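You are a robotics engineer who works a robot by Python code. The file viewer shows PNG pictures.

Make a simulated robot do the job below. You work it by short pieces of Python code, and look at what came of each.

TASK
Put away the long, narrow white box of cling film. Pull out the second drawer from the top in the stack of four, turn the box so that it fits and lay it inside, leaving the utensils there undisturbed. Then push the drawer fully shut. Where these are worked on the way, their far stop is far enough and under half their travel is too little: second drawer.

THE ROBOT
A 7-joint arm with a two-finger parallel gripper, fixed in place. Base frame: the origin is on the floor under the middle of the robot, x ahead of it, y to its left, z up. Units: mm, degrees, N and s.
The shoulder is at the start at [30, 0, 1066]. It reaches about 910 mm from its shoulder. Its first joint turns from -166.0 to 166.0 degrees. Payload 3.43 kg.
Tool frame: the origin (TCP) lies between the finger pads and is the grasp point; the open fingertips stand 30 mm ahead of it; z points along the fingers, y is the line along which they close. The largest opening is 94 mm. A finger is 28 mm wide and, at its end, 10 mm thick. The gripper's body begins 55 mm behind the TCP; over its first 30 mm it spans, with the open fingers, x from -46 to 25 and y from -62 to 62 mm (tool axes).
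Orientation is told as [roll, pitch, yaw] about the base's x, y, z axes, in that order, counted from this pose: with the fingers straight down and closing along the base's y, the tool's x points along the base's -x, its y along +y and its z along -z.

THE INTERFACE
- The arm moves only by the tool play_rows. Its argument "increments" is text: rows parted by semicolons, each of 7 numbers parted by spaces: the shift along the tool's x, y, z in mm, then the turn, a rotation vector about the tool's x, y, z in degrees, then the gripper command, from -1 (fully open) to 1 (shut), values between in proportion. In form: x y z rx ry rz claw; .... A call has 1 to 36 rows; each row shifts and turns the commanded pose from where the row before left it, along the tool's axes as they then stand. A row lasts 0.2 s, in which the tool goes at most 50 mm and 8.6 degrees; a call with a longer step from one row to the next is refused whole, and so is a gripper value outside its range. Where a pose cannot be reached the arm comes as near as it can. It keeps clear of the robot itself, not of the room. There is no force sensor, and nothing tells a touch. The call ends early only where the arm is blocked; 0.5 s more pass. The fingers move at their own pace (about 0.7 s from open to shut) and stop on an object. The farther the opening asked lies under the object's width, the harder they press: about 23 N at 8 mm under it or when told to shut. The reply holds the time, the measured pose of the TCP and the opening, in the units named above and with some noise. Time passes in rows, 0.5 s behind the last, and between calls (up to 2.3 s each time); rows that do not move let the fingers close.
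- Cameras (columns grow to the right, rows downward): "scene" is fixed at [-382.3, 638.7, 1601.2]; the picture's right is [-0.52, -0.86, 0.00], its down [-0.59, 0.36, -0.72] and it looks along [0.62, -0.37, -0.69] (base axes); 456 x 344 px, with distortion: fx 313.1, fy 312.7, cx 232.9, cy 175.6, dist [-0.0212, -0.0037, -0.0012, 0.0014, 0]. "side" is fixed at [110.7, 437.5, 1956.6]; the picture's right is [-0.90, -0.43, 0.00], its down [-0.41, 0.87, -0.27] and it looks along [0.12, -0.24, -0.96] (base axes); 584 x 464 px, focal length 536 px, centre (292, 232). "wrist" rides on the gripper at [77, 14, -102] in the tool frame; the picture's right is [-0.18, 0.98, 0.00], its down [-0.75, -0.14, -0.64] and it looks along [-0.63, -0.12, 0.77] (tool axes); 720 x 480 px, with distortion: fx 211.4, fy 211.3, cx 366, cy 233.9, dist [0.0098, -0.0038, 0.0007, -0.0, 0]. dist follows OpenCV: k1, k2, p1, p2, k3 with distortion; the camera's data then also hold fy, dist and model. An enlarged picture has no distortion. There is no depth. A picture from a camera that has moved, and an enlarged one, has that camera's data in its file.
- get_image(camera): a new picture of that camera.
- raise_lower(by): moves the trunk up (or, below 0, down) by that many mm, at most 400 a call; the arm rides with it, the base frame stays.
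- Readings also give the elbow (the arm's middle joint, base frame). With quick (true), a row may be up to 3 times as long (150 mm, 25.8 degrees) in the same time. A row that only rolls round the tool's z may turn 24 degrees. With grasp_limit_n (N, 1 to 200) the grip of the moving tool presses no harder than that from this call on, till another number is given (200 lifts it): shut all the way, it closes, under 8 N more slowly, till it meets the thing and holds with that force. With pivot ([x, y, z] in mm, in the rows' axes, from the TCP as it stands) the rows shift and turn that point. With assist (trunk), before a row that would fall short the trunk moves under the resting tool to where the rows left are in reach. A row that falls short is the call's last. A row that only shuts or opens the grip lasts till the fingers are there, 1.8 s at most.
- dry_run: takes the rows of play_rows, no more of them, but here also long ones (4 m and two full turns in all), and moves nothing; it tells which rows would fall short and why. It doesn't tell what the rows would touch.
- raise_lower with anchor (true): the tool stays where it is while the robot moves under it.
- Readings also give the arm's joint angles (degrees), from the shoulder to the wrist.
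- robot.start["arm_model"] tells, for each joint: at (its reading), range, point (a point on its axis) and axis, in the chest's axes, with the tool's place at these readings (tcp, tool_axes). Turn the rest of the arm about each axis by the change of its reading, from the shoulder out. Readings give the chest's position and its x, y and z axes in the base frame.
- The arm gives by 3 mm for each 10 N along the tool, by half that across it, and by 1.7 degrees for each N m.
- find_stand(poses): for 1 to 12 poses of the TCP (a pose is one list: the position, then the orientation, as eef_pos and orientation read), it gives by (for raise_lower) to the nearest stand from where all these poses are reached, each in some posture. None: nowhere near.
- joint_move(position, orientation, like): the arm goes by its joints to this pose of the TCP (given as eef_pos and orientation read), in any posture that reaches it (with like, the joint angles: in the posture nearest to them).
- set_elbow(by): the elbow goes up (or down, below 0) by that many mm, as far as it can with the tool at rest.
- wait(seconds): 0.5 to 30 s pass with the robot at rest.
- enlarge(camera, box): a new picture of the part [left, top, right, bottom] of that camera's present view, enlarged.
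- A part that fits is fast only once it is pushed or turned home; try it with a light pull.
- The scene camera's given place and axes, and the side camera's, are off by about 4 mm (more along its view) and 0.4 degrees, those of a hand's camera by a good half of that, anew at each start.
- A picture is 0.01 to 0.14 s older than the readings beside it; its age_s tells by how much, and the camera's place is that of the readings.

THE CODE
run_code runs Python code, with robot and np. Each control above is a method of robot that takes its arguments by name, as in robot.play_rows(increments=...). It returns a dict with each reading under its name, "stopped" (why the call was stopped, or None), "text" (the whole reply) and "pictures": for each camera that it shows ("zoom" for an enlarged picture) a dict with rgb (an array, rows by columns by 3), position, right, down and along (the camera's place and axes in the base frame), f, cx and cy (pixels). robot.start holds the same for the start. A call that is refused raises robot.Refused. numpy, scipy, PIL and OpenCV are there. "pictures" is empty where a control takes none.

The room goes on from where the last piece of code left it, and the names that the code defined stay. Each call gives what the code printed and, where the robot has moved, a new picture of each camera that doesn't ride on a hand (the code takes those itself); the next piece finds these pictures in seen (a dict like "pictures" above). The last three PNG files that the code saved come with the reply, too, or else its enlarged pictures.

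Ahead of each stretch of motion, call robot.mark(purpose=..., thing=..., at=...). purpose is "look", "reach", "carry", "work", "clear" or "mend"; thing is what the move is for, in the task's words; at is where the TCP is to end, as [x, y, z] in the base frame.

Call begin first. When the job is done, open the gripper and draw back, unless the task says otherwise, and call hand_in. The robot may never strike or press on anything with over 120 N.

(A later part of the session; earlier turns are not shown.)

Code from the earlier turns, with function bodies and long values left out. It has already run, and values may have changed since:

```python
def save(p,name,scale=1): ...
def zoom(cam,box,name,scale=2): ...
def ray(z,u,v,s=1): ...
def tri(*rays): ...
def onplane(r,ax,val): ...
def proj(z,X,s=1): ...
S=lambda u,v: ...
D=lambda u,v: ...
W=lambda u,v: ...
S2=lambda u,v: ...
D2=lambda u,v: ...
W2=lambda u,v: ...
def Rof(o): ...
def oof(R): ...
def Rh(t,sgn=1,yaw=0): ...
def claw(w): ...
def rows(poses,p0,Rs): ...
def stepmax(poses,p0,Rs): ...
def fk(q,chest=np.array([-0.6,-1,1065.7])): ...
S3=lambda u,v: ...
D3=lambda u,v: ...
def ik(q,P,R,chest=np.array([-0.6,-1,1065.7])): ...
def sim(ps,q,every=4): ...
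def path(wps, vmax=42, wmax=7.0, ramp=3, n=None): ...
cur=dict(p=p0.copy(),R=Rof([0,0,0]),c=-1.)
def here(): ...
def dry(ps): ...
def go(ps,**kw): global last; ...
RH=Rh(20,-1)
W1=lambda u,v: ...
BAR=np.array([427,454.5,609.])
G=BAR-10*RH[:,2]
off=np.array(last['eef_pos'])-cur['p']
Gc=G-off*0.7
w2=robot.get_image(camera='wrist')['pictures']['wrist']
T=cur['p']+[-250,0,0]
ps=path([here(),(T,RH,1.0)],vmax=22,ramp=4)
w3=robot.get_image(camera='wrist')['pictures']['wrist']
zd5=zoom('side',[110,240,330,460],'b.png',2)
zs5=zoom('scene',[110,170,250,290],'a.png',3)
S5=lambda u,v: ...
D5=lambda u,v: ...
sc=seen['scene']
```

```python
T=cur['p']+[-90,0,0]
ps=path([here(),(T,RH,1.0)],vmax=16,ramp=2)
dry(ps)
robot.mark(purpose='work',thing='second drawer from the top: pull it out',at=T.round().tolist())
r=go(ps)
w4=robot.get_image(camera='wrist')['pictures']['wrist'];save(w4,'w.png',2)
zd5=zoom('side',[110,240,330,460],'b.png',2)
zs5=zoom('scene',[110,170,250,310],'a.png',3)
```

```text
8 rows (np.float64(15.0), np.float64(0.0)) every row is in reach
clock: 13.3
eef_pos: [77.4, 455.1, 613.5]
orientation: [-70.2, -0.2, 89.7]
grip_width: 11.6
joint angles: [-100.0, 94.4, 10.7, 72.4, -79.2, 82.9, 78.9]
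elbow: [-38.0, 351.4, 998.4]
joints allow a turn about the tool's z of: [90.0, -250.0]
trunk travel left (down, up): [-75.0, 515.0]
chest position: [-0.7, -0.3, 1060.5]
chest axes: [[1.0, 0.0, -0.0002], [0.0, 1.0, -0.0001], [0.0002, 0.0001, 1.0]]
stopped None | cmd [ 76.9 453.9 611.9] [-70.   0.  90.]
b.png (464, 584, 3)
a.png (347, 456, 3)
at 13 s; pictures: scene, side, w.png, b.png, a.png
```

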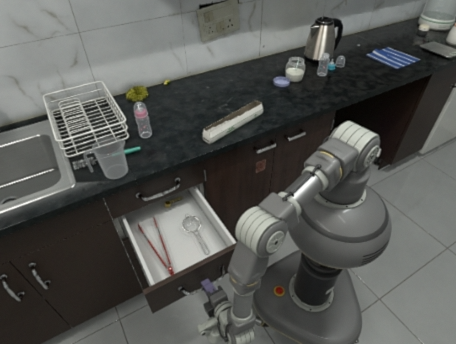

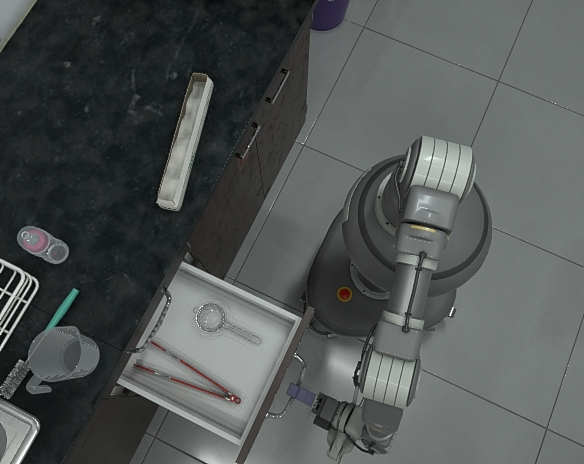

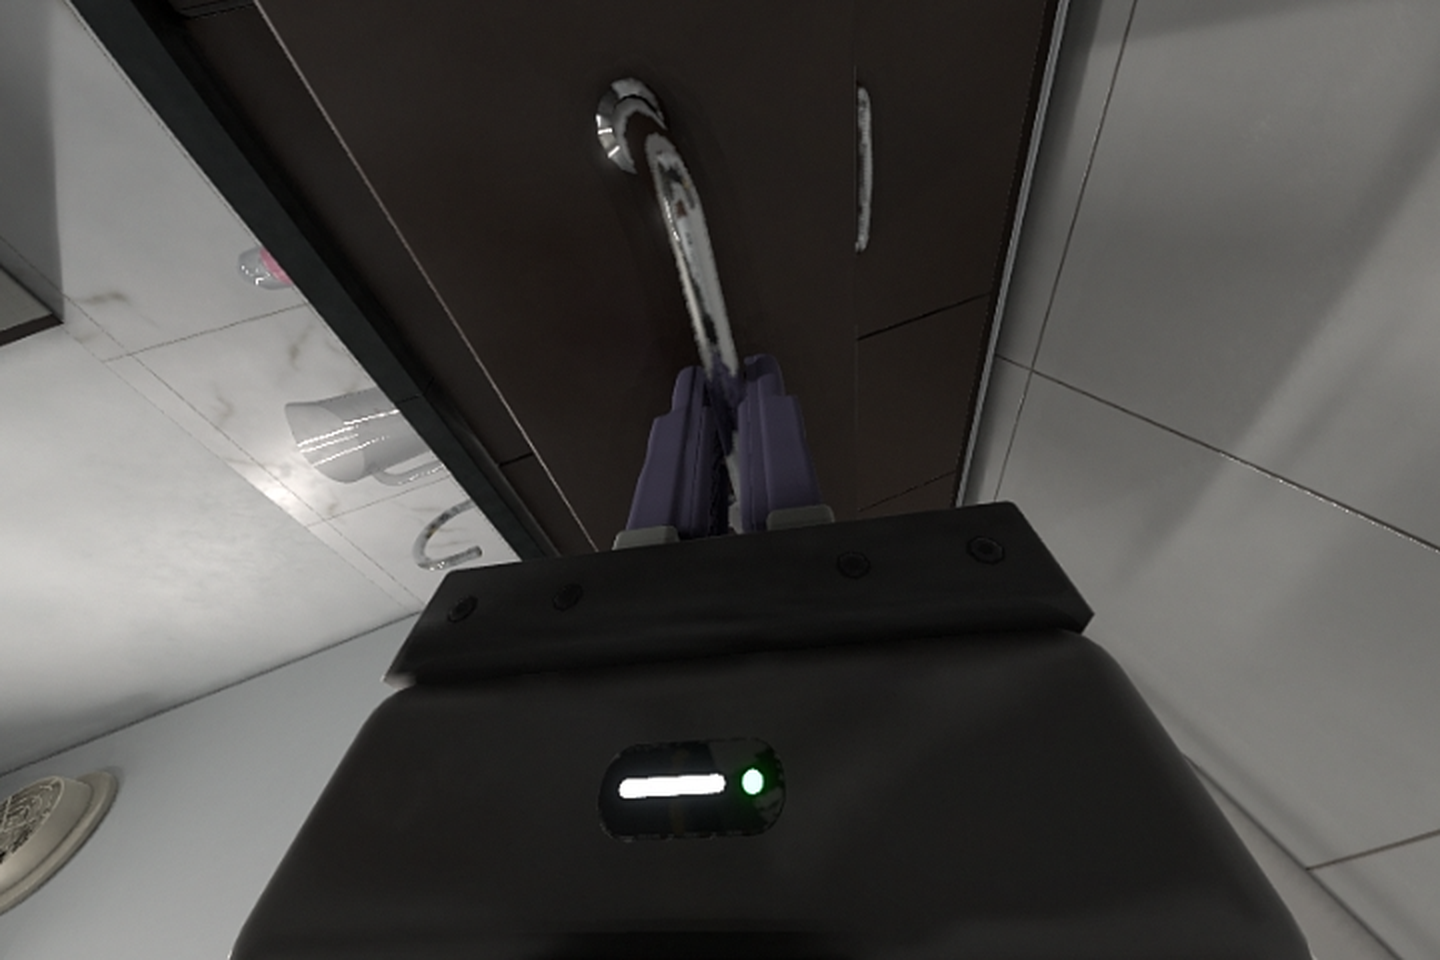

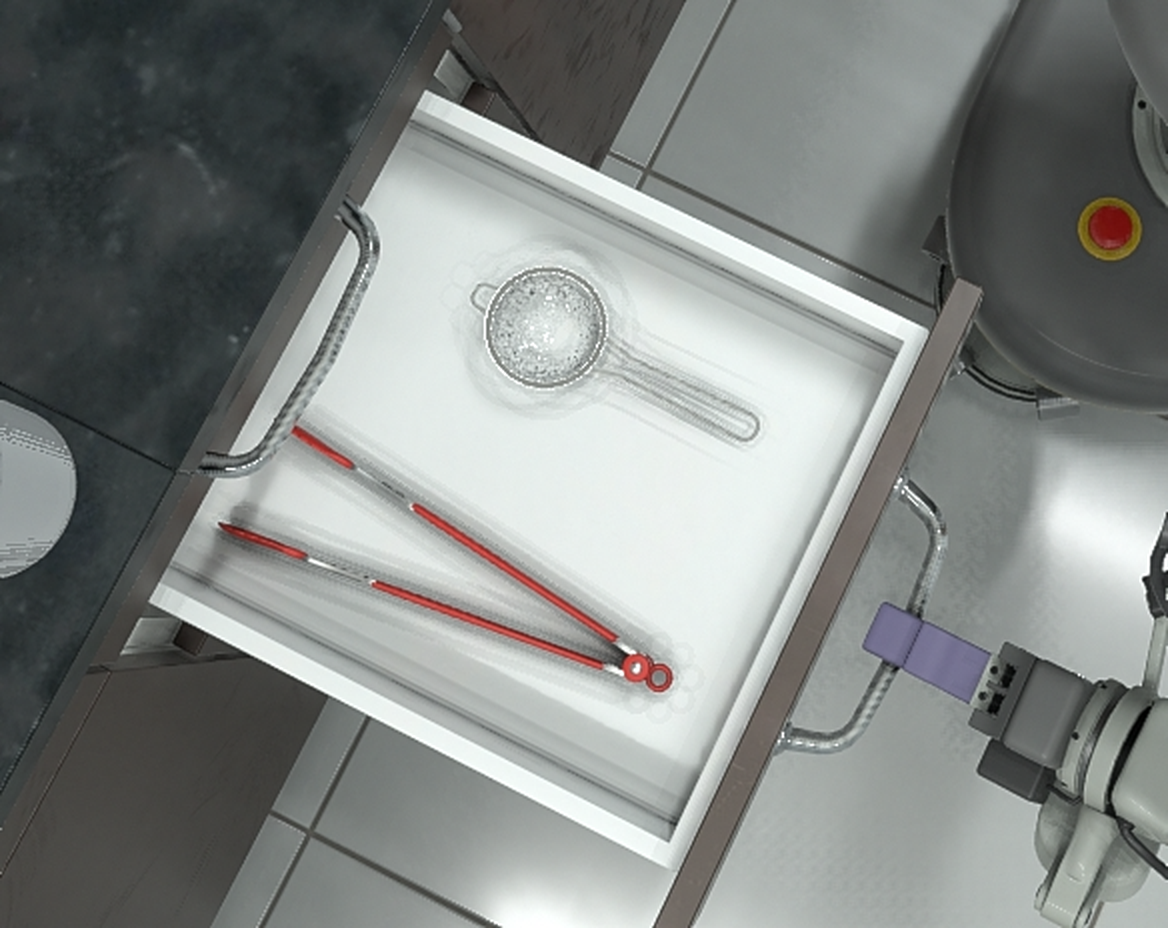

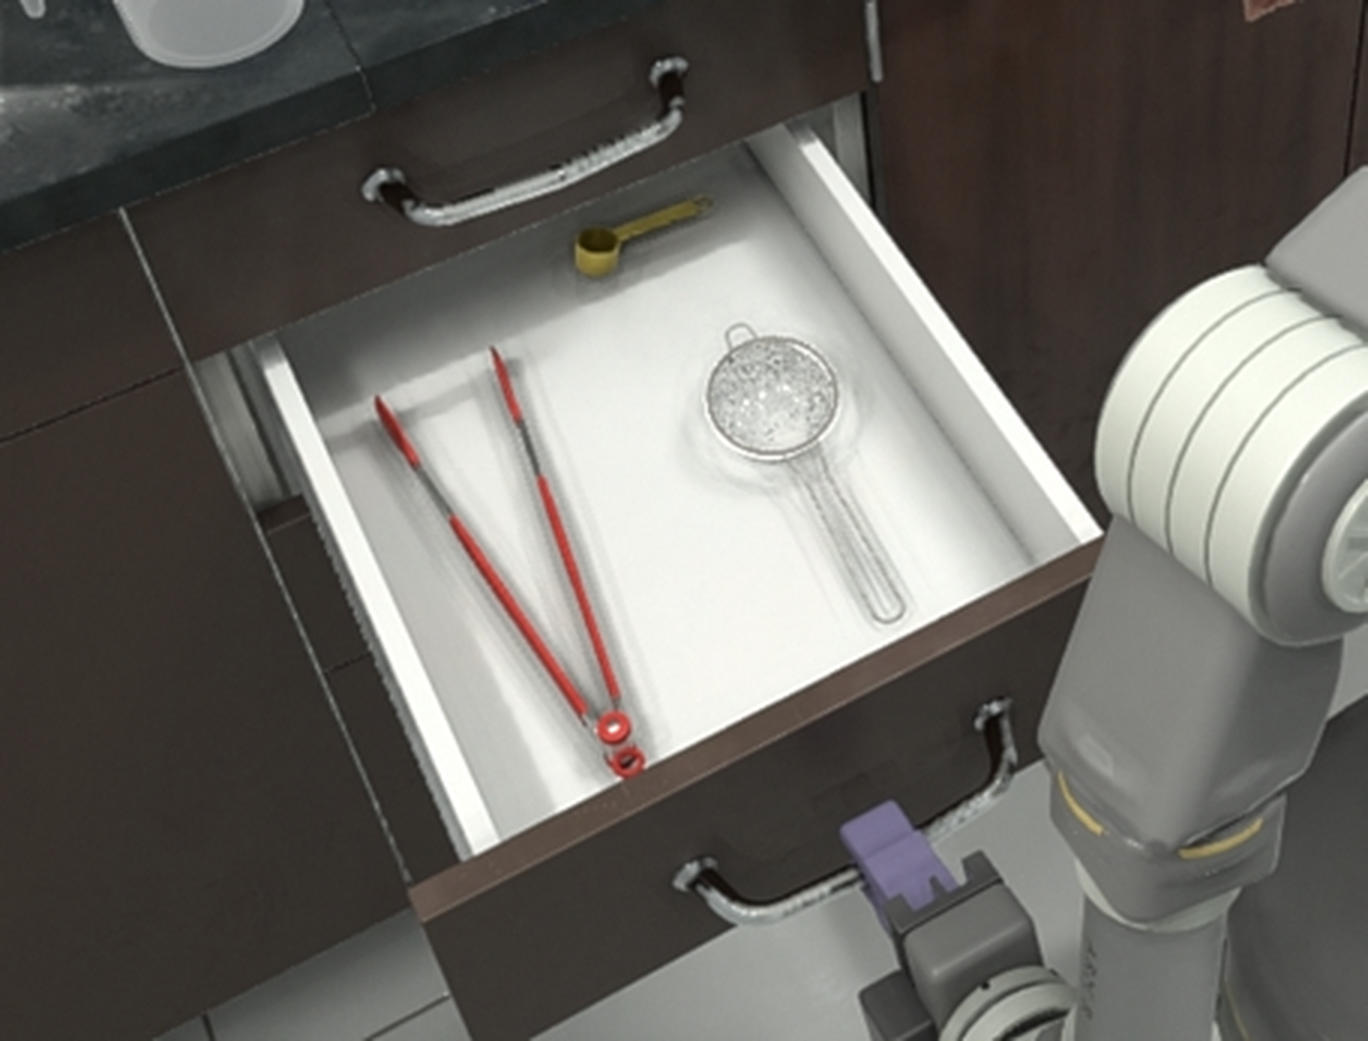

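```python
def foot_px():
    w=robot.get_image(camera='wrist')['pictures']['wrist'];return w
import cv2
def slip(w):
    a=cv2.cvtColor(w4['rgb'],cv2.COLOR_RGB2GRAY)[30:95,290:340].astype(np.float32);b=cv2.cvtColor(w['rgb'],cv2.COLOR_RGB2GRAY)[10:115,270:360].astype(np.float32)
    m=cv2.matchTemplate(b,a,cv2.TM_CCOEFF_NORMED);_,v,_,l=cv2.minMaxLoc(m);return round(v,2),(l[0]-20,l[1]-20)
robot.mark(purpose='work',thing='second drawer from the top: pull it out',at=(cur['p']+[-70,0,0]).round().tolist())
for k in range(2):
    T=cur['p']+[-35,0,0]
    ps=path([here(),(T,RH,1.0)],vmax=12,ramp=1)
    r=go(ps);w5=foot_px();sl_=slip(w5);lag=r['eef_pos'][0]-cur['p'][0];print('lag',lag,'slip',sl_)
    if r['stopped'] or lag>4 or r['grip_width']<10 or max(abs(sl_[1][0]),abs(sl_[1][1]))>1: break
save(w5,'w.png',2)
zd5=zoom('side',[110,240,340,464],'b.png',2)
zs5=zoom('scene',[110,170,260,325],'a.png',3)
```

```text
clock: 14.5
eef_pos: [44.0, 453.9, 614.3]
orientation: [-70.2, -0.2, 89.7]
grip_width: 11.6
joint angles: [-103.0, 95.4, 12.4, 69.3, -76.9, 85.5, 77.9]
elbow: [-60.2, 347.9, 992.3]
joints allow a turn about the tool's z of: [140.0, -250.0]
trunk travel left (down, up): [-75.0, 515.0]
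chest position: [-0.6, -0.2, 1060.5]
chest axes: [[1.0, 0.0, -0.0002], [0.0, 1.0, -0.0002], [0.0002, 0.0002, 1.0]]
stopped None | cmd [ 41.9 453.9 611.9] [-70.   0.  90.]
lag 2.0674342954688996 slip (0.97, (0, 0))
clock: 15.7
eef_pos: [7.8, 453.9, 615.1]
orientation: [-70.2, -0.2, 89.6]
grip_width: 11.6
joint angles: [-105.5, 97.4, 15.1, 64.7, -76.0, 88.9, 76.6]
elbow: [-76.9, 339.6, 981.1]
joints allow a turn about the tool's z of: [100.0, -250.0]
trunk travel left (down, up): [-75.0, 515.0]
chest position: [1.4, -0.4, 1064.8]
chest axes: [[1.0, 0.0, -0.0001], [0.0, 1.0, 0.0], [0.0001, 0.0, 1.0]]
stopped None | cmd [  6.9 453.9 611.9] [-70.   0.  90.]
lag 0.8674342954688994 slip (0.88, (0, 0))
b.png (464, 584, 3)
a.png (347, 456, 3)
at 16 s; pictures: scene, side, w.png, b.png, a.png
```

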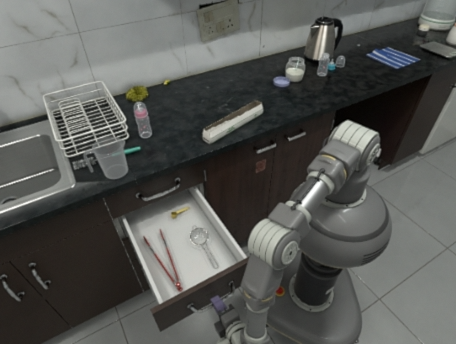

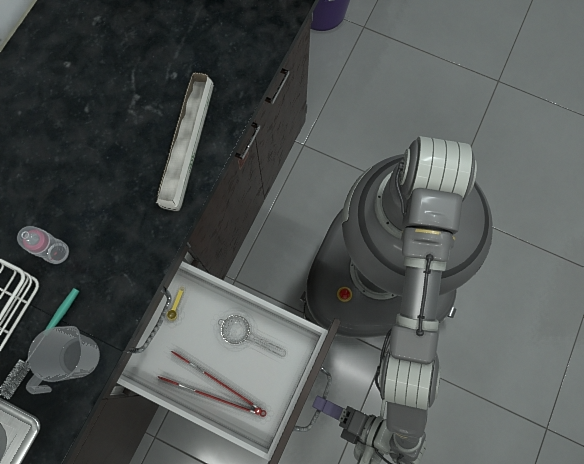

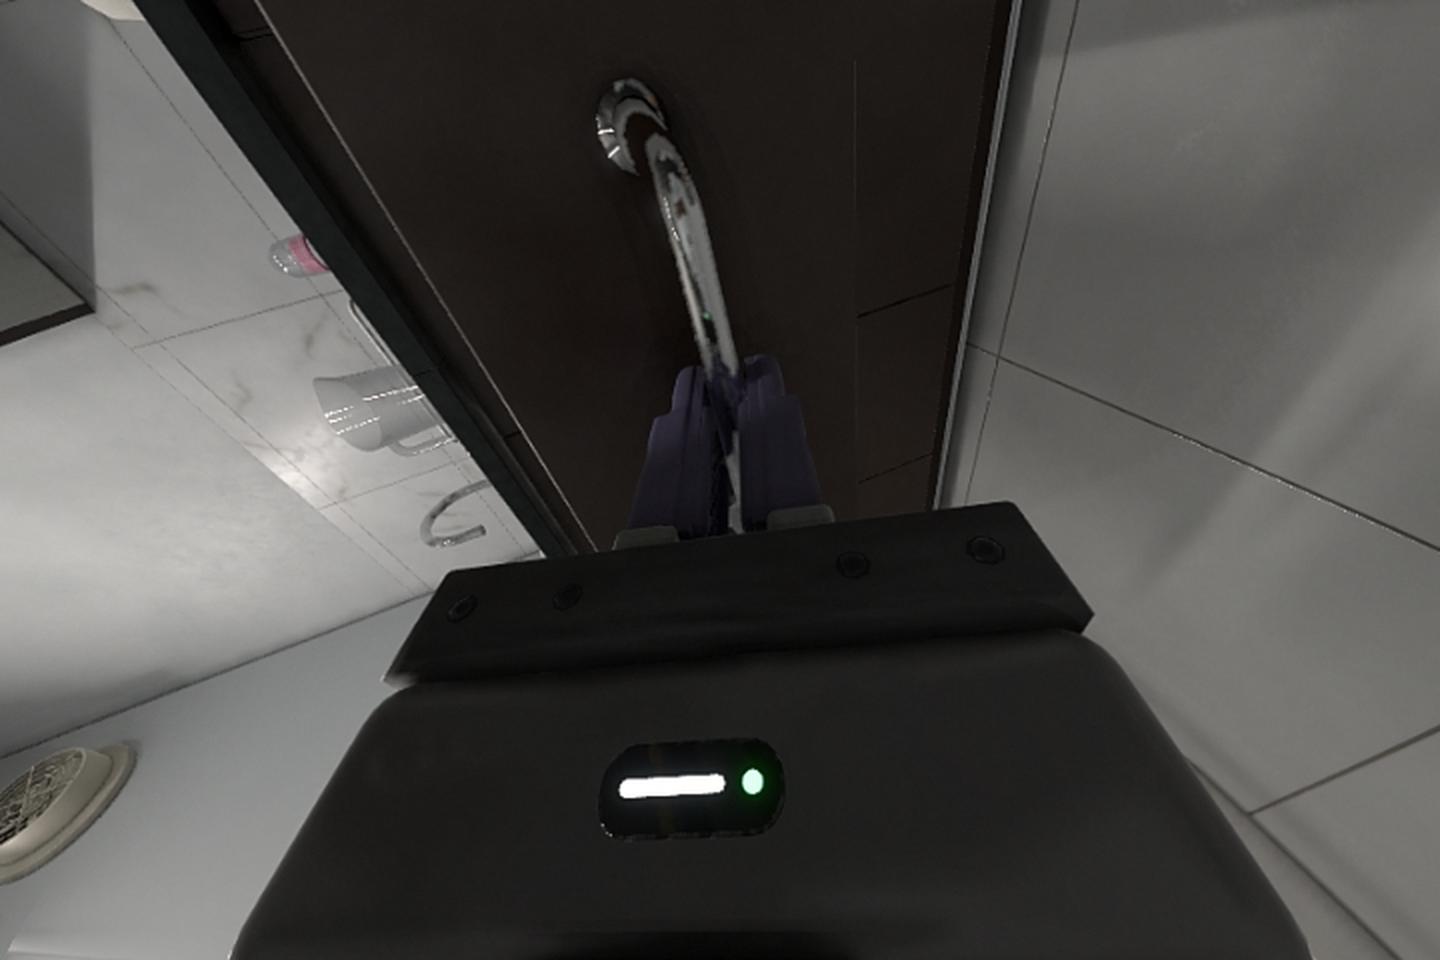

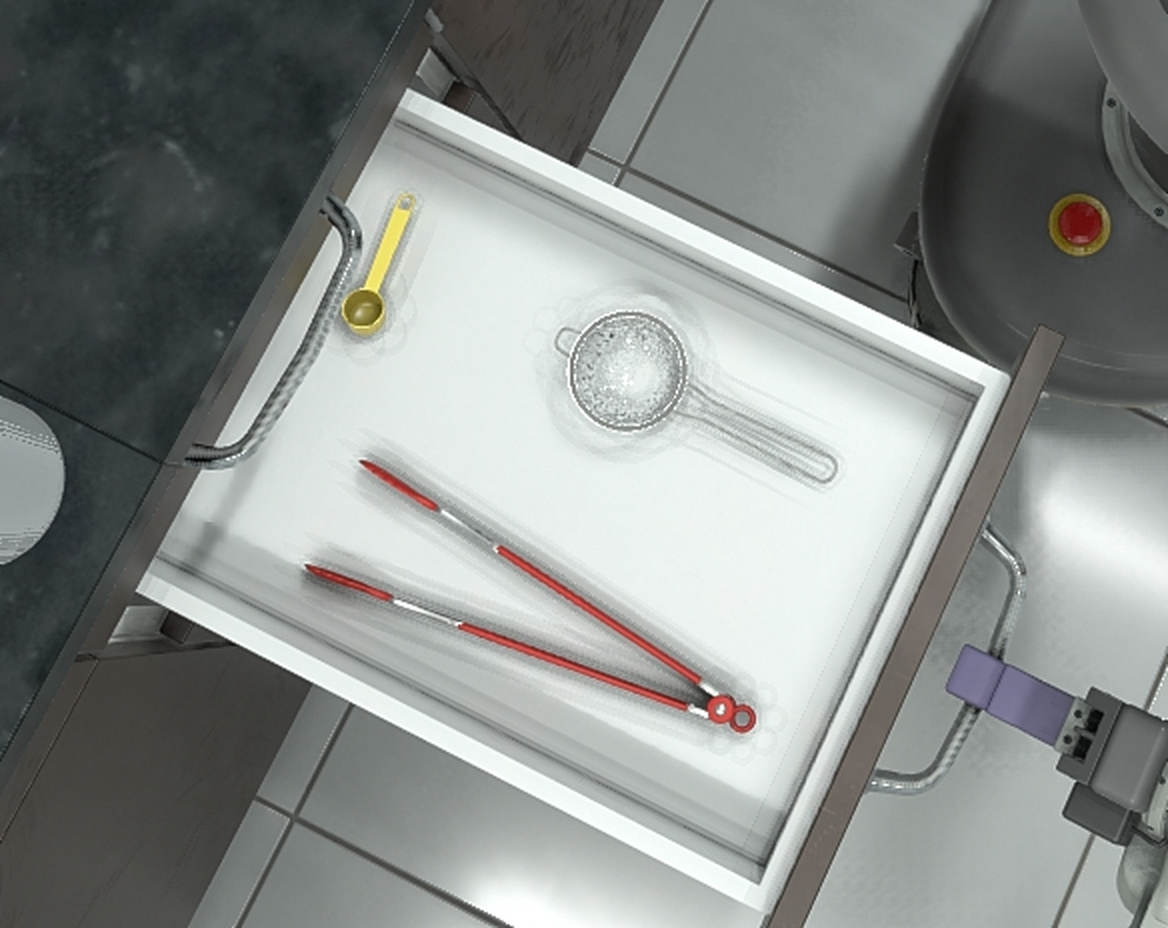

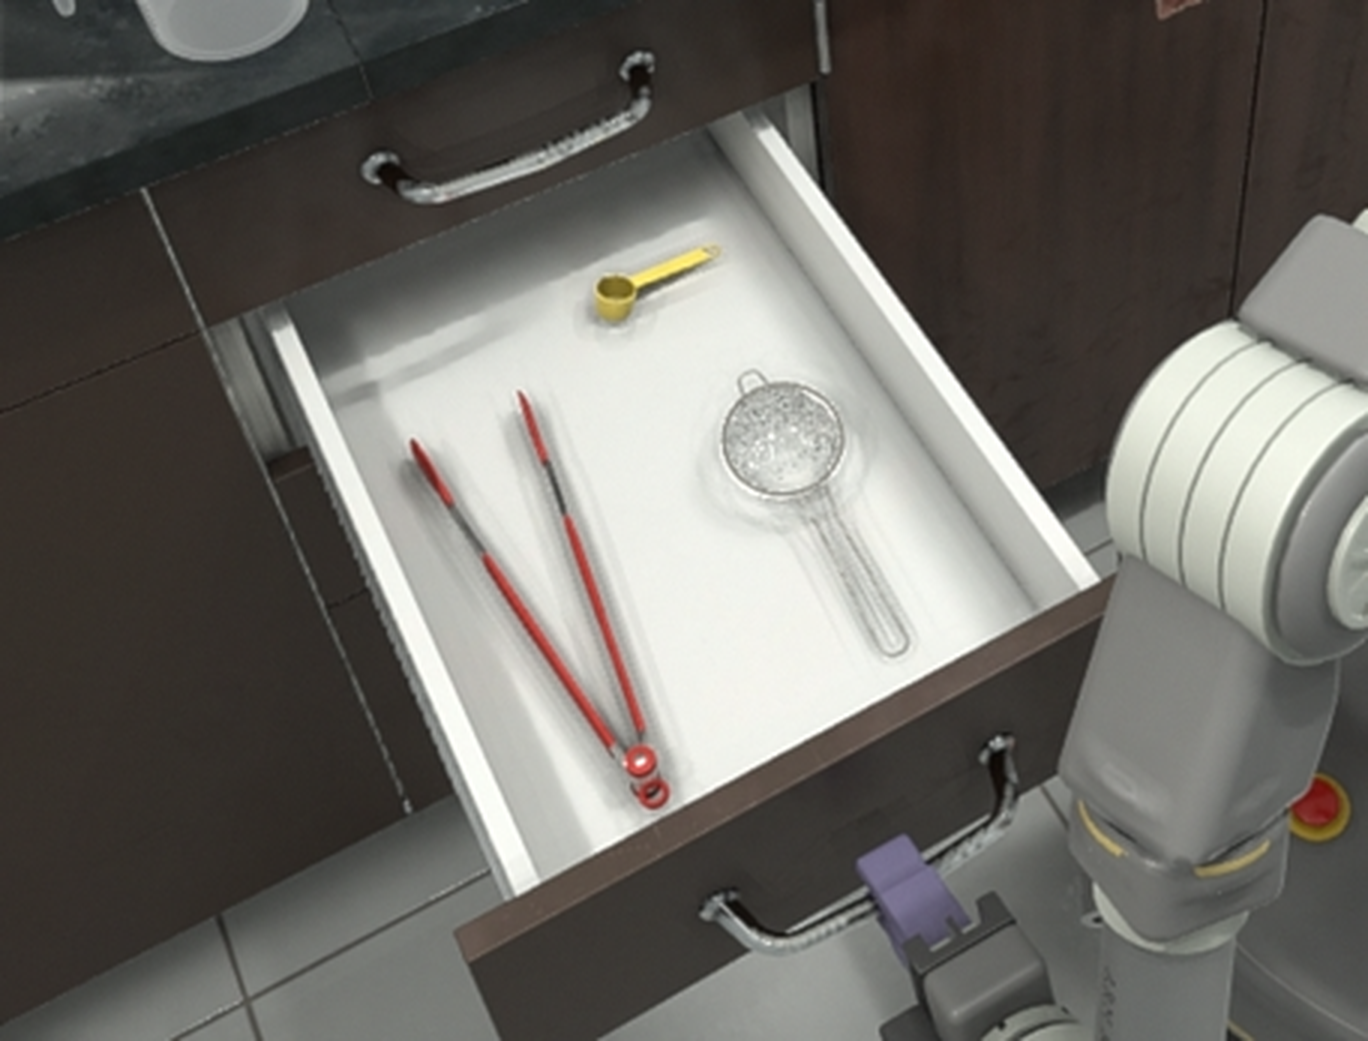

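```python
zsA,zdA=zs5,zd5
S5=lambda u,v:ray(zsA,u,v,3);D5=lambda u,v:ray(zdA,u,v,2)
print('tong pivot',tri(S5(640,760),D5(720,709)))
print('tong tip a',tri(S5(520,392),D5(362,461)),'tip b',tri(S5(413,440),D5(307,567)))
print('tong mid a',tri(S5(568,517),D5(498,548)))
print('strainer centre',tri(S5(783,438),D5(628,370)),'handle end',tri(S5(898,656),D5(836,470)))
print('spoon',tri(S5(615,291),D5(363,311)),tri(S5(713,250),D5(407,201)))
print('strainer rim',[onplane(D5(628+60*np.cos(a),370+60*np.sin(a)),2,593) for a in np.radians([25,115,205,295])])
print('inner front top',onplane(D5(985,385),2,645),onplane(D5(762,882),2,645),'floor edge',onplane(D5(975,398),2,562),onplane(D5(765,862),2,562))
print('panel',onplane(D5(1041,324),2,680),onplane(D5(1064,335),2,680))
print('h2 feet',tri(S5(997,748),D5(985,530)),tri(S5(718,906),D5(868,783)), 'expected',467-409)
pm=np.array(last['eef_pos']);Rm=Rof(last['orientation'])
for x in (14,-14): print('finger corner', (pm+Rm@[x,-16,30]).round(1),np.round(proj(zdA,pm+Rm@[x,-16,30],2)),np.round(proj(zsA,pm+Rm@[x,-16,30],3)))
print(tri(S5(907,835),D5(966,645)),tri(S5(857,858),D5(945,687)))
zd7=zoom('side',[125,62,245,218],'b.png',2)
zd8=zoom('side',[145,175,195,220],'c.png',2)
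zd9=zoom('side',[175,62,225,107],'a.png',2)
```

```text
tong pivot (array([156.9, 535. , 589. ]), [0.6, 0.6])
tong tip a (array([416.9, 500.7, 579.1]), [0.3, 0.3]) tip b (array([416.2, 568.6, 580.1]), [0.4, 0.4])
tong mid a (array([317.9, 510.2, 581.9]), [0.1, 0.1])
strainer centre (array([293.8, 383.6, 595.8]), [0.5, 0.5]) handle end (array([156.2, 382.8, 556.5]), [2.1, 2.1])
spoon (array([460.1, 420.6, 578.8]), [0.1, 0.1]) (array([473.1, 347.9, 561.5]), [0.3, 0.3])
strainer rim [array([257.3, 382.5, 593. ]), array([293. , 418.5, 593. ]), array([330.8, 383.7, 593. ]), array([294.9, 347.2, 593. ])]
inner front top [ 95.  303.5 645. ] [ 93.7 601.6 645. ] floor edge [ 96.3 304.9 562. ] [ 95.9 601.4 562. ]
panel [ 80.8 262.1 680. ] [ 66.4 262.1 680. ]
h2 feet (array([ 59.9, 377.3, 605.3]), [1.1, 1.1]) (array([ 61.7, 534.1, 601. ]), [0.8, 0.8]) expected 58
finger corner [ 41.3 439.6 619.9] [969. 645.] [909. 826.]
finger corner [ 41.5 467.6 620. ] [949. 691.] [858. 854.]
(array([ 42.7, 440.3, 608. ]), [0.2, 0.2]) (array([ 44.2, 467. , 610. ]), [0.6, 0.6])
b.png (464, 584, 3)
c.png (464, 584, 3)
a.png (464, 584, 3)
at 16 s; pictures: b.png, c.png, a.png
```

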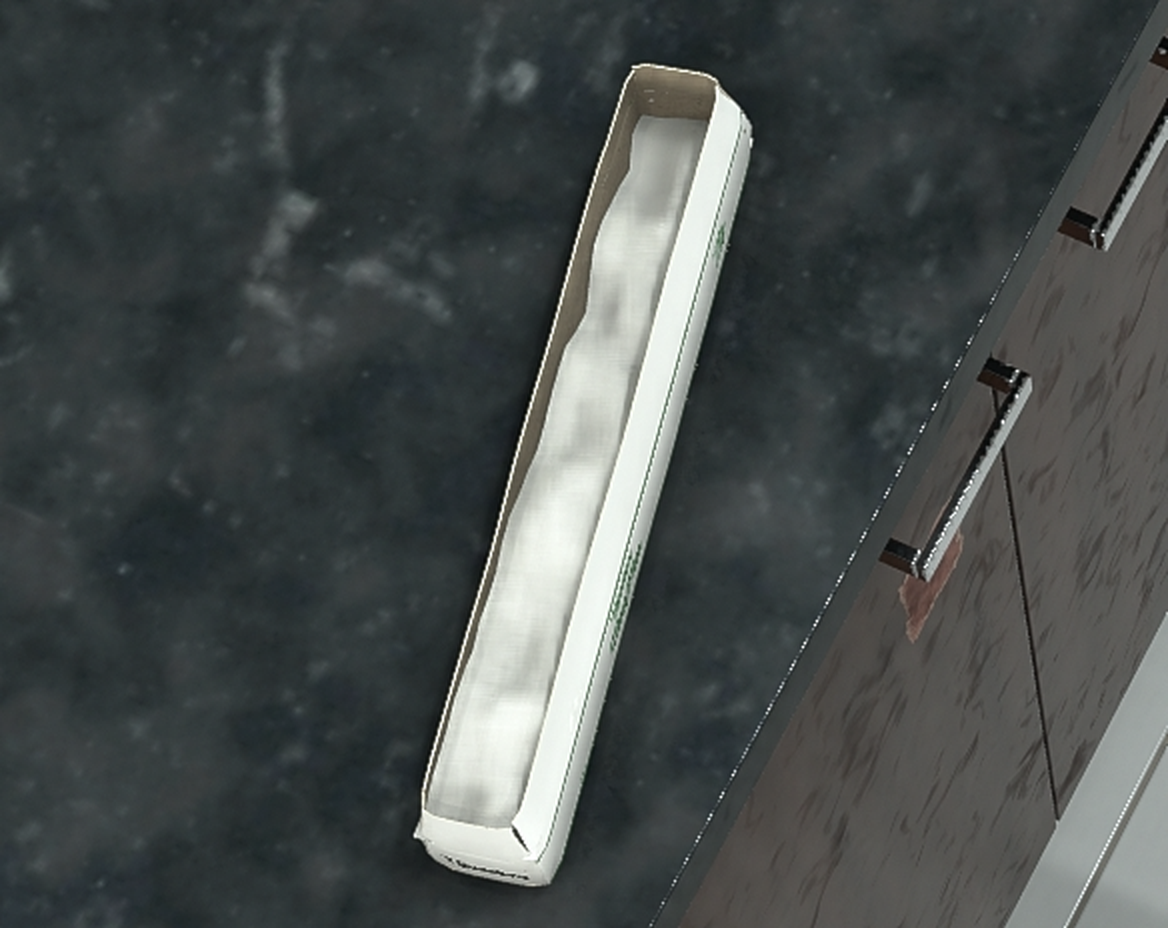

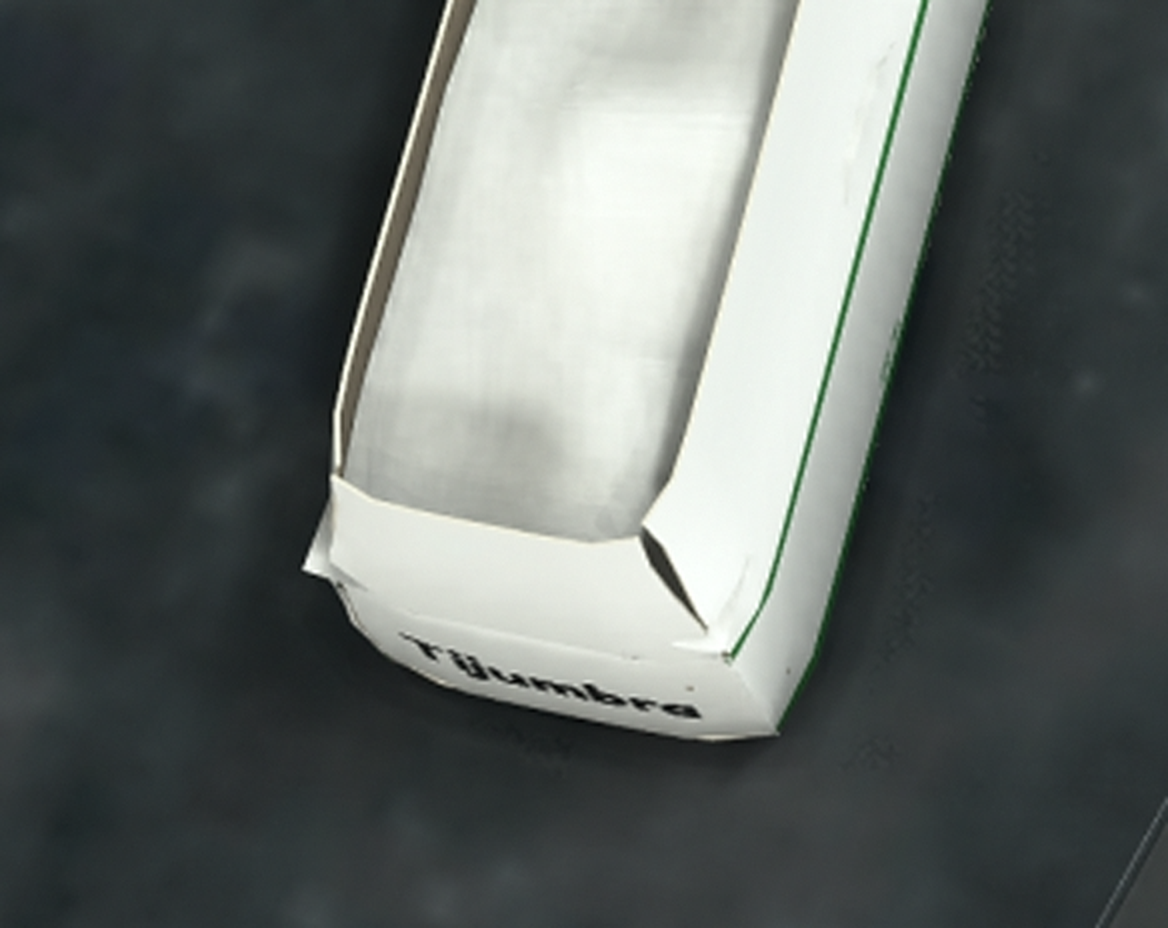

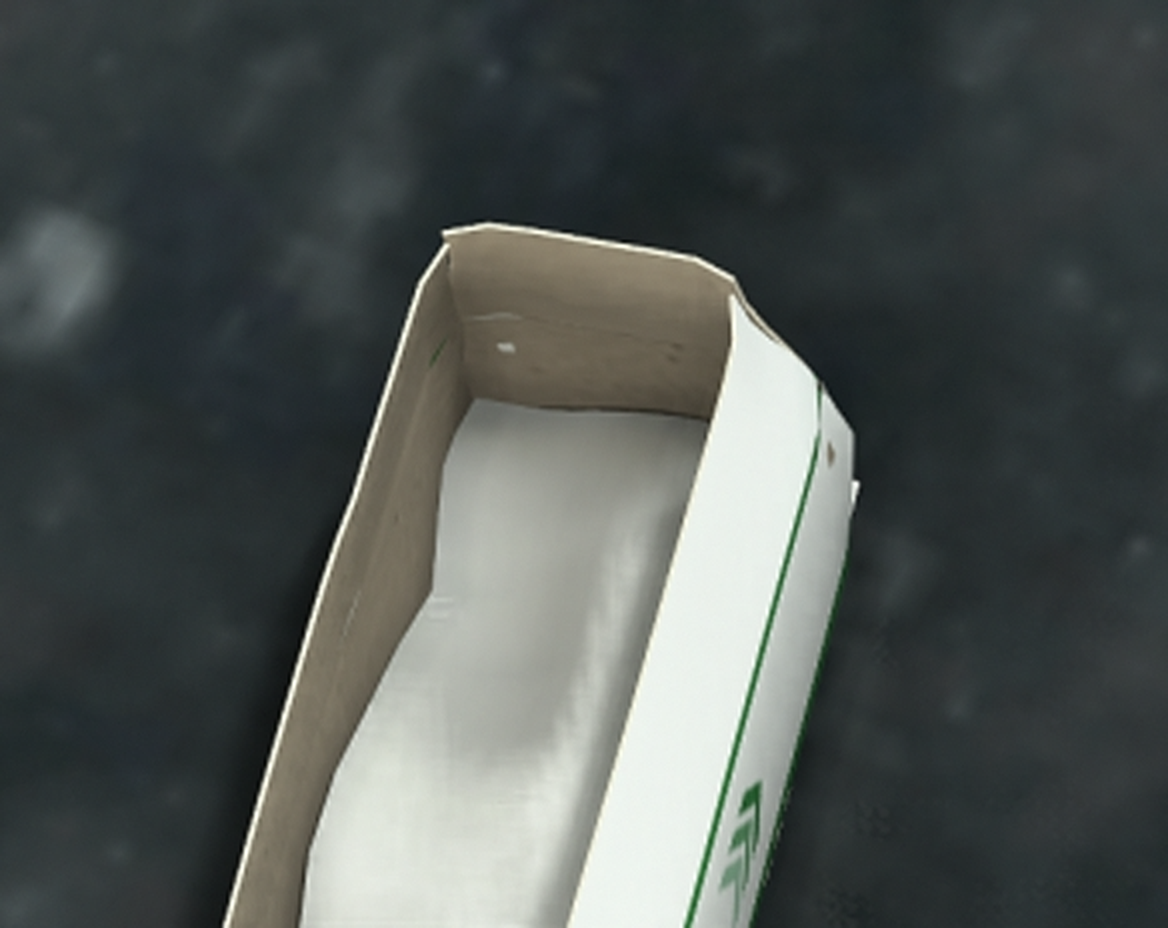

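```python
D7=lambda u,v:ray(zd7,u,v,2)
cs=[onplane(D7(u,v),2,899) for u,v in ((632,67),(717,80),(512,826),(422,808))];print(cs)
cs=np.array(cs);BC=cs.mean(0);ax=(cs[0]+cs[1]-cs[2]-cs[3])/2;print(BC,ax,np.degrees(np.arctan2(ax[0],-ax[1])))
print('green line',onplane(D7(745,116),2,878),onplane(D7(541,852),2,878))
print('bottle',tri(ray(seen['scene'],140,104),ray(seen['side'],27,236)))
YAW=13.8
RB=Rh(90,-1,YAW);PB=np.array([543.5,73.5,975.])
p1=cur['p']-45*RH[:,2]
open_=[(cur['p'].copy(),RH,claw(44))]
ps=open_+path([(cur['p'],RH,claw(44)),(p1,RH,claw(44)),(np.array([-45,450,700.]),Rh(28,-1,0),claw(50)),(np.array([60,415,850.]),Rh(52,-1,3),claw(62)),(np.array([330,260,985.]),Rh(80,-1,10),claw(76)),(np.array([510,100,1000.]),RB,claw(80)),(PB,RB,claw(80))],vmax=46,ramp=3)
dry(ps);qb=sim(ps,last['joint angles'],2)
```

```text
[array([596. , -67.9, 899. ]), array([564.5, -76.8, 899. ]), array([491.2, 215.7, 899. ]), array([522.9, 223.4, 899. ])]
[543.65  73.6  899.  ] [  73.2 -291.9    0. ] 14.077802294907869
green line [556.6 -77.8 878. ] [484.6 215.4 878. ]
bottle (array([669.2, 410.7, 991.8]), [2.3, 2.3])
25 rows (np.float64(45.1), np.float64(6.0)) every row is in reach
2 [ -4. 454. 613.] [-107.   98.   16.   63.  -76.   90.   76.] elb [-82. 337. 979.] wr [-197.  454.  684.] 0.0
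4 [-41. 453. 648.] [-108.   92.   19.   68.  -74.   91.   77.] elb [ -93.  340. 1015.] wr [-230.  453.  727.] 0.0
6 [-37. 446. 736.] [-100.   74.   25.   90.  -74.   84.   80.] elb [ -50.  350. 1131.] wr [-209.  444.  848.] 0.0
8 [ 14. 430. 808.] [-87.  58.  30. 108. -75.  74.  77.] elb [  26.  325. 1231.] wr [-133.  425.  950.] 0.0
10 [ 80. 407. 866.] [-71.  43.  34. 122. -75.  61.  68.] elb [  96.  263. 1311.] wr [ -40.  400. 1033.] 0.0
12 [148. 373. 913.] [-55.  30.  37. 129. -70.  49.  51.] elb [ 130.  181. 1367.] wr [  52.  365. 1094.] 0.0
14 [220. 332. 951.] [-34.  20.  40. 132. -58.  39.  23.] elb [ 140.  104. 1399.] wr [ 146.  324. 1142.] 0.0
16 [292. 286. 977.] [ -9.  17.  49. 129. -41.  37. -11.] elb [ 155.   48. 1406.] wr [ 243.  279. 1176.] 0.0
18 [364. 233. 989.] [ 10.  22.  54. 123. -33.  42. -34.] elb [ 187.    3. 1396.] wr [ 336.  228. 1192.] 0.0
20 [431. 173. 996.] [ 21.  28.  56. 114. -33.  49. -50.] elb [ 216.  -39. 1378.] wr [ 415.  169. 1201.] 0.0
22 [ 497.  111. 1000.] [ 26.  36.  54. 102. -34.  59. -62.] elb [ 250.  -75. 1348.] wr [ 494.  111. 1205.] 0.0
24 [536.  79. 982.] [ 26.  42.  52.  95. -37.  61. -67.] elb [ 276.  -89. 1322.] wr [ 536.   79. 1187.] 0.0
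25 [544.  74. 975.] [ 26.  43.  51.  94. -37.  61. -68.] elb [ 281.  -91. 1316.] wr [ 543.   73. 1180.] 0.0
at 16 s; pictures: scene, side
```

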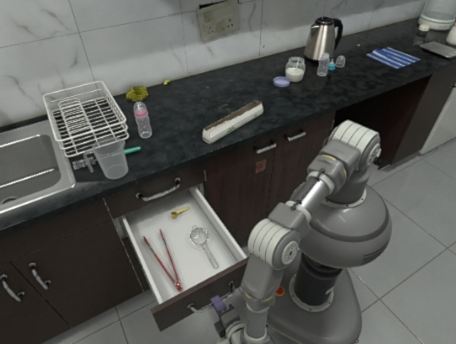

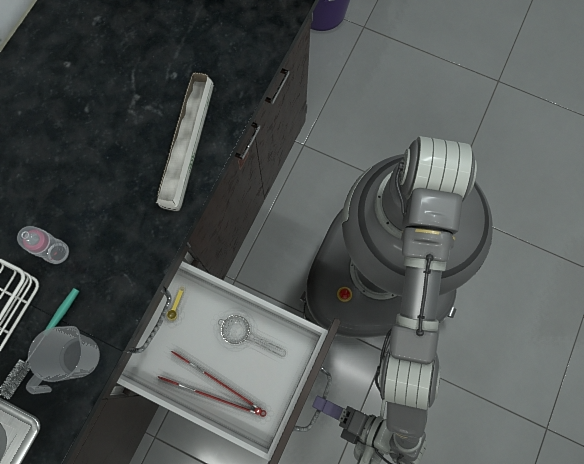

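```python
robot.mark(purpose='clear',thing='second drawer from the top (its handle)',at=cur['p'].round().tolist())
r=go(ps[:1])
robot.mark(purpose='reach',thing='box of cling film',at=[544,74,898])
r=go(ps[1:])
w6=robot.get_image(camera='wrist')['pictures']['wrist'];save(w6,'w.png',2)
zw6=zoom('wrist',[270,0,470,280],'c.png',2)
```

```text
clock: 16.7
eef_pos: [8.2, 454.5, 613.4]
orientation: [-70.2, -0.1, 90.1]
grip_width: 44.4
joint angles: [-105.7, 97.2, 15.1, 65.0, -76.2, 88.8, 76.6]
elbow: [-73.6, 341.5, 982.0]
joints allow a turn about the tool's z of: [100.0, -250.0]
trunk travel left (down, up): [-75.0, 515.0]
chest position: [1.2, -0.1, 1064.8]
chest axes: [[1.0, 0.0001, 0.0], [-0.0001, 1.0, -0.0002], [0.0, 0.0002, 1.0]]
stopped None | cmd [  6.9 453.9 611.9] [-70.   0.  90.]
clock: 22.2
eef_pos: [543.6, 75.2, 975.4]
orientation: [0.1, -0.1, 103.8]
grip_width: 79.6
joint angles: [20.4, 38.9, 41.5, 94.3, -29.4, 58.2, -73.1]
elbow: [273.5, -61.2, 1332.4]
joints allow a turn about the tool's z of: [310.0, -120.0]
trunk travel left (down, up): [-75.0, 515.0]
chest position: [0.1, 0.3, 1064.6]
chest axes: [[1.0, 0.0, -0.0003], [0.0, 1.0, 0.0], [0.0003, 0.0, 1.0]]
stopped None | cmd [543.5  73.5 975. ] [  0.    0.  103.8]
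c.png (482, 720, 3)
at 22 s; pictures: scene, side, w.png, c.png
```

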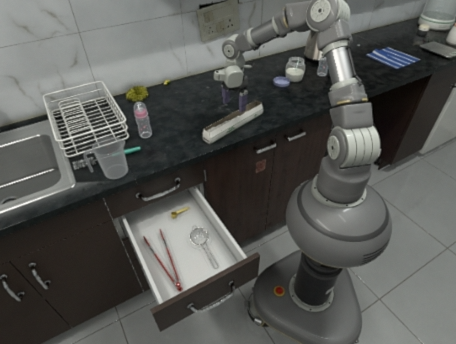

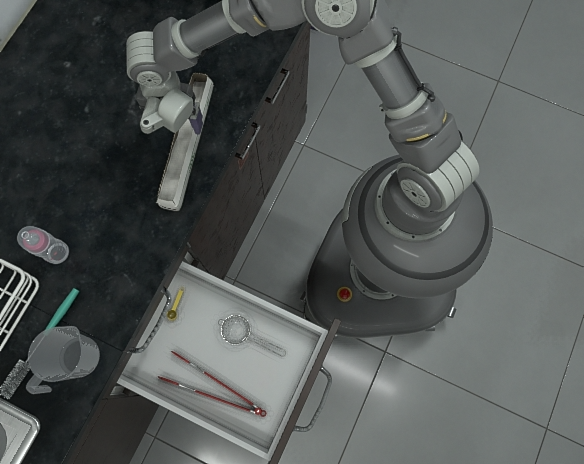

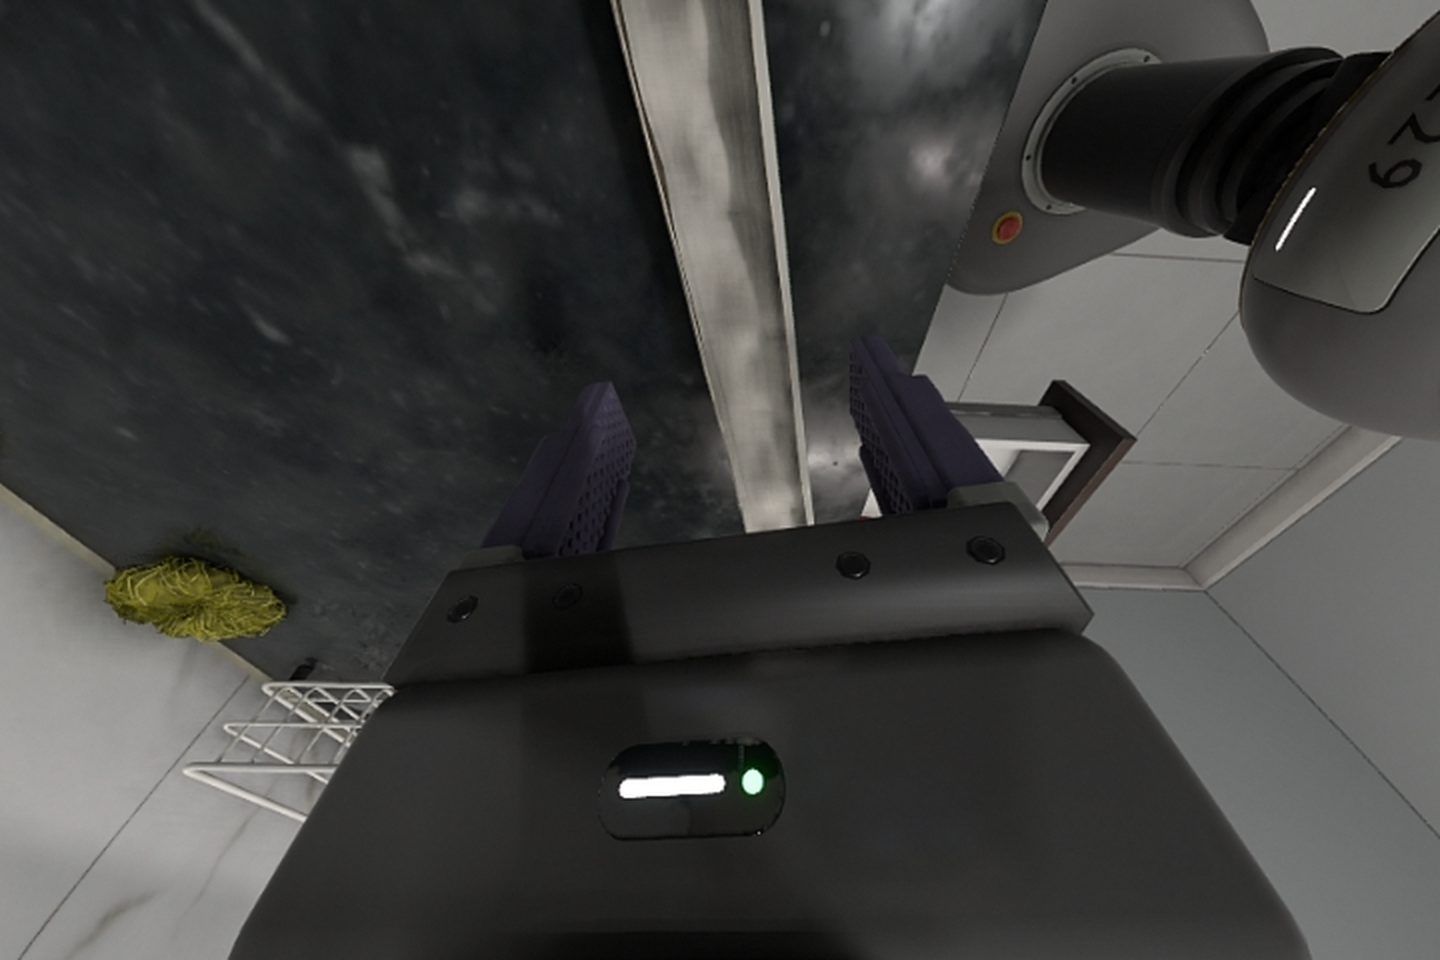

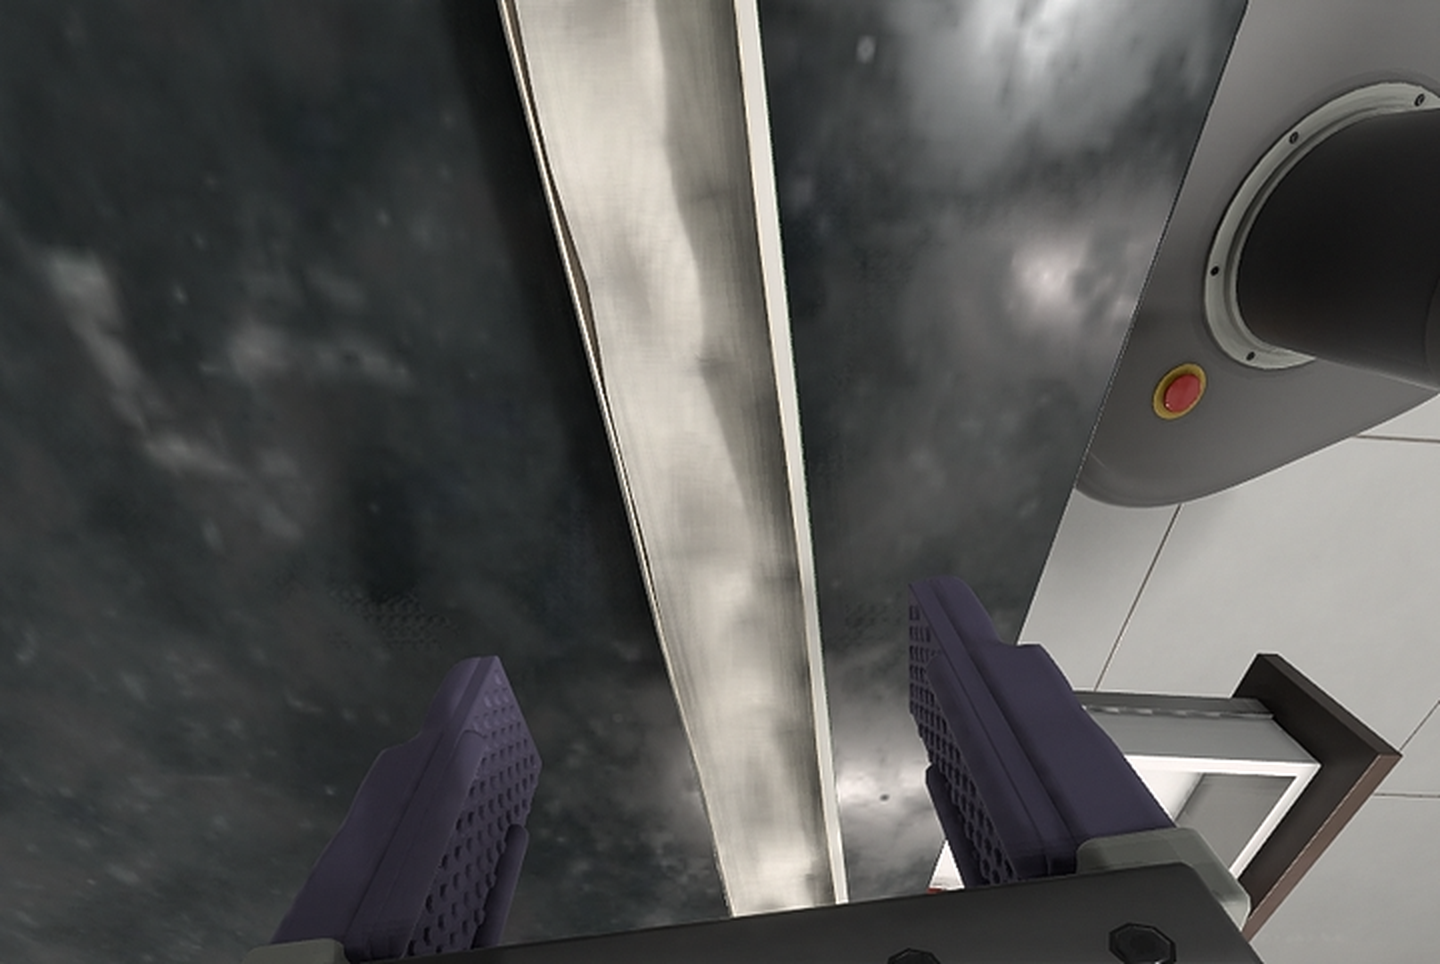

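```python
W6=lambda u,v:ray(zw6,u,v,2)
pm=np.array(last['eef_pos']);Rm=Rof(last['orientation'])
for nm,pts,z in (('L rim',((505,0),(603,395),(655,600)),902),('R rim',((735,0),(787,480),(836,903)),902),('R out',((758,0),(806,480),(847,901)),880)):
    print(nm,[(Rm.T@(onplane(W6(*p),2,z)-pm)).round(1) for p in pts])
# counter edge: seen from this wrist view and the first one
for z in (848,852,856,860):
    print(z,onplane(W6(1246,5),2,z),onplane(W6(1022,635),2,z),'| first wrist',onplane(W2(925,91),2,z),onplane(W2(5,243),2,z),'| scene',onplane(S2(330,1035),2,z),'| side',onplane(D2(772,704),2,z))
print('stain',tri(W6(78,275),S2(545,255)),tri(W6(78,275),D2(250,228)))
zs8=zoom('scene',[200,70,270,145],'a.png',3)
for x in (14,-14):
    for y in (-40,40,-50,50): print((x,y),np.round(proj(zs8,pm+Rm@[x,y,30],3)))
```

```text
L rim [array([108.8, -14. ,  73.2]), array([ 50.3, -13.9,  73.3]), array([  3. , -13.5,  73.4])]
R rim [array([101.8,  23.1,  73.3]), array([25.8, 23. , 73.4]), array([-119.4,   23.8,   73.7])]
R out [array([104. ,  28.3,  95.3]), array([18.4, 28.8, 95.4]), array([-143.6,   29.4,   95.7])]
848 [434.7 -42.1 848. ] [433.6 105.6 848. ] | first wrist [444.3 163.9 848. ] [443.8 -70.8 848. ] | scene [447.  222.5 848. ] | side [445.  104.2 848. ]
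852 [436.6 -41.5 852. ] [435.6 103.7 852. ] | first wrist [442.2 165.8 852. ] [441.7 -66.8 852. ] | scene [442.6 224.7 852. ] | side [443.8 105.4 852. ]
856 [438.6 -40.8 856. ] [437.6 101.8 856. ] | first wrist [440.1 167.7 856. ] [439.6 -62.7 856. ] | scene [438.2 226.9 856. ] | side [442.6 106.6 856. ]
860 [440.6 -40.2 860. ] [439.5  99.9 860. ] | first wrist [437.9 169.5 860. ] [437.5 -58.7 860. ] | scene [433.8 229.1 860. ] | side [441.4 107.8 860. ]
stain (array([704.3,  19. , 851.2]), [2.0, 2.0]) (array([707. ,  20.1, 851. ]), [0.5, 0.5])
a.png (347, 456, 3)
(14, -40) [612. 424.]
(14, 40) [810. 528.]
(14, -50) [588. 412.]
(14, 50) [836. 541.]
(-14, -40) [543. 459.]
(-14, 40) [741. 566.]
(-14, -50) [519. 447.]
(-14, 50) [767. 579.]
at 22 s; pictures: a.png
```

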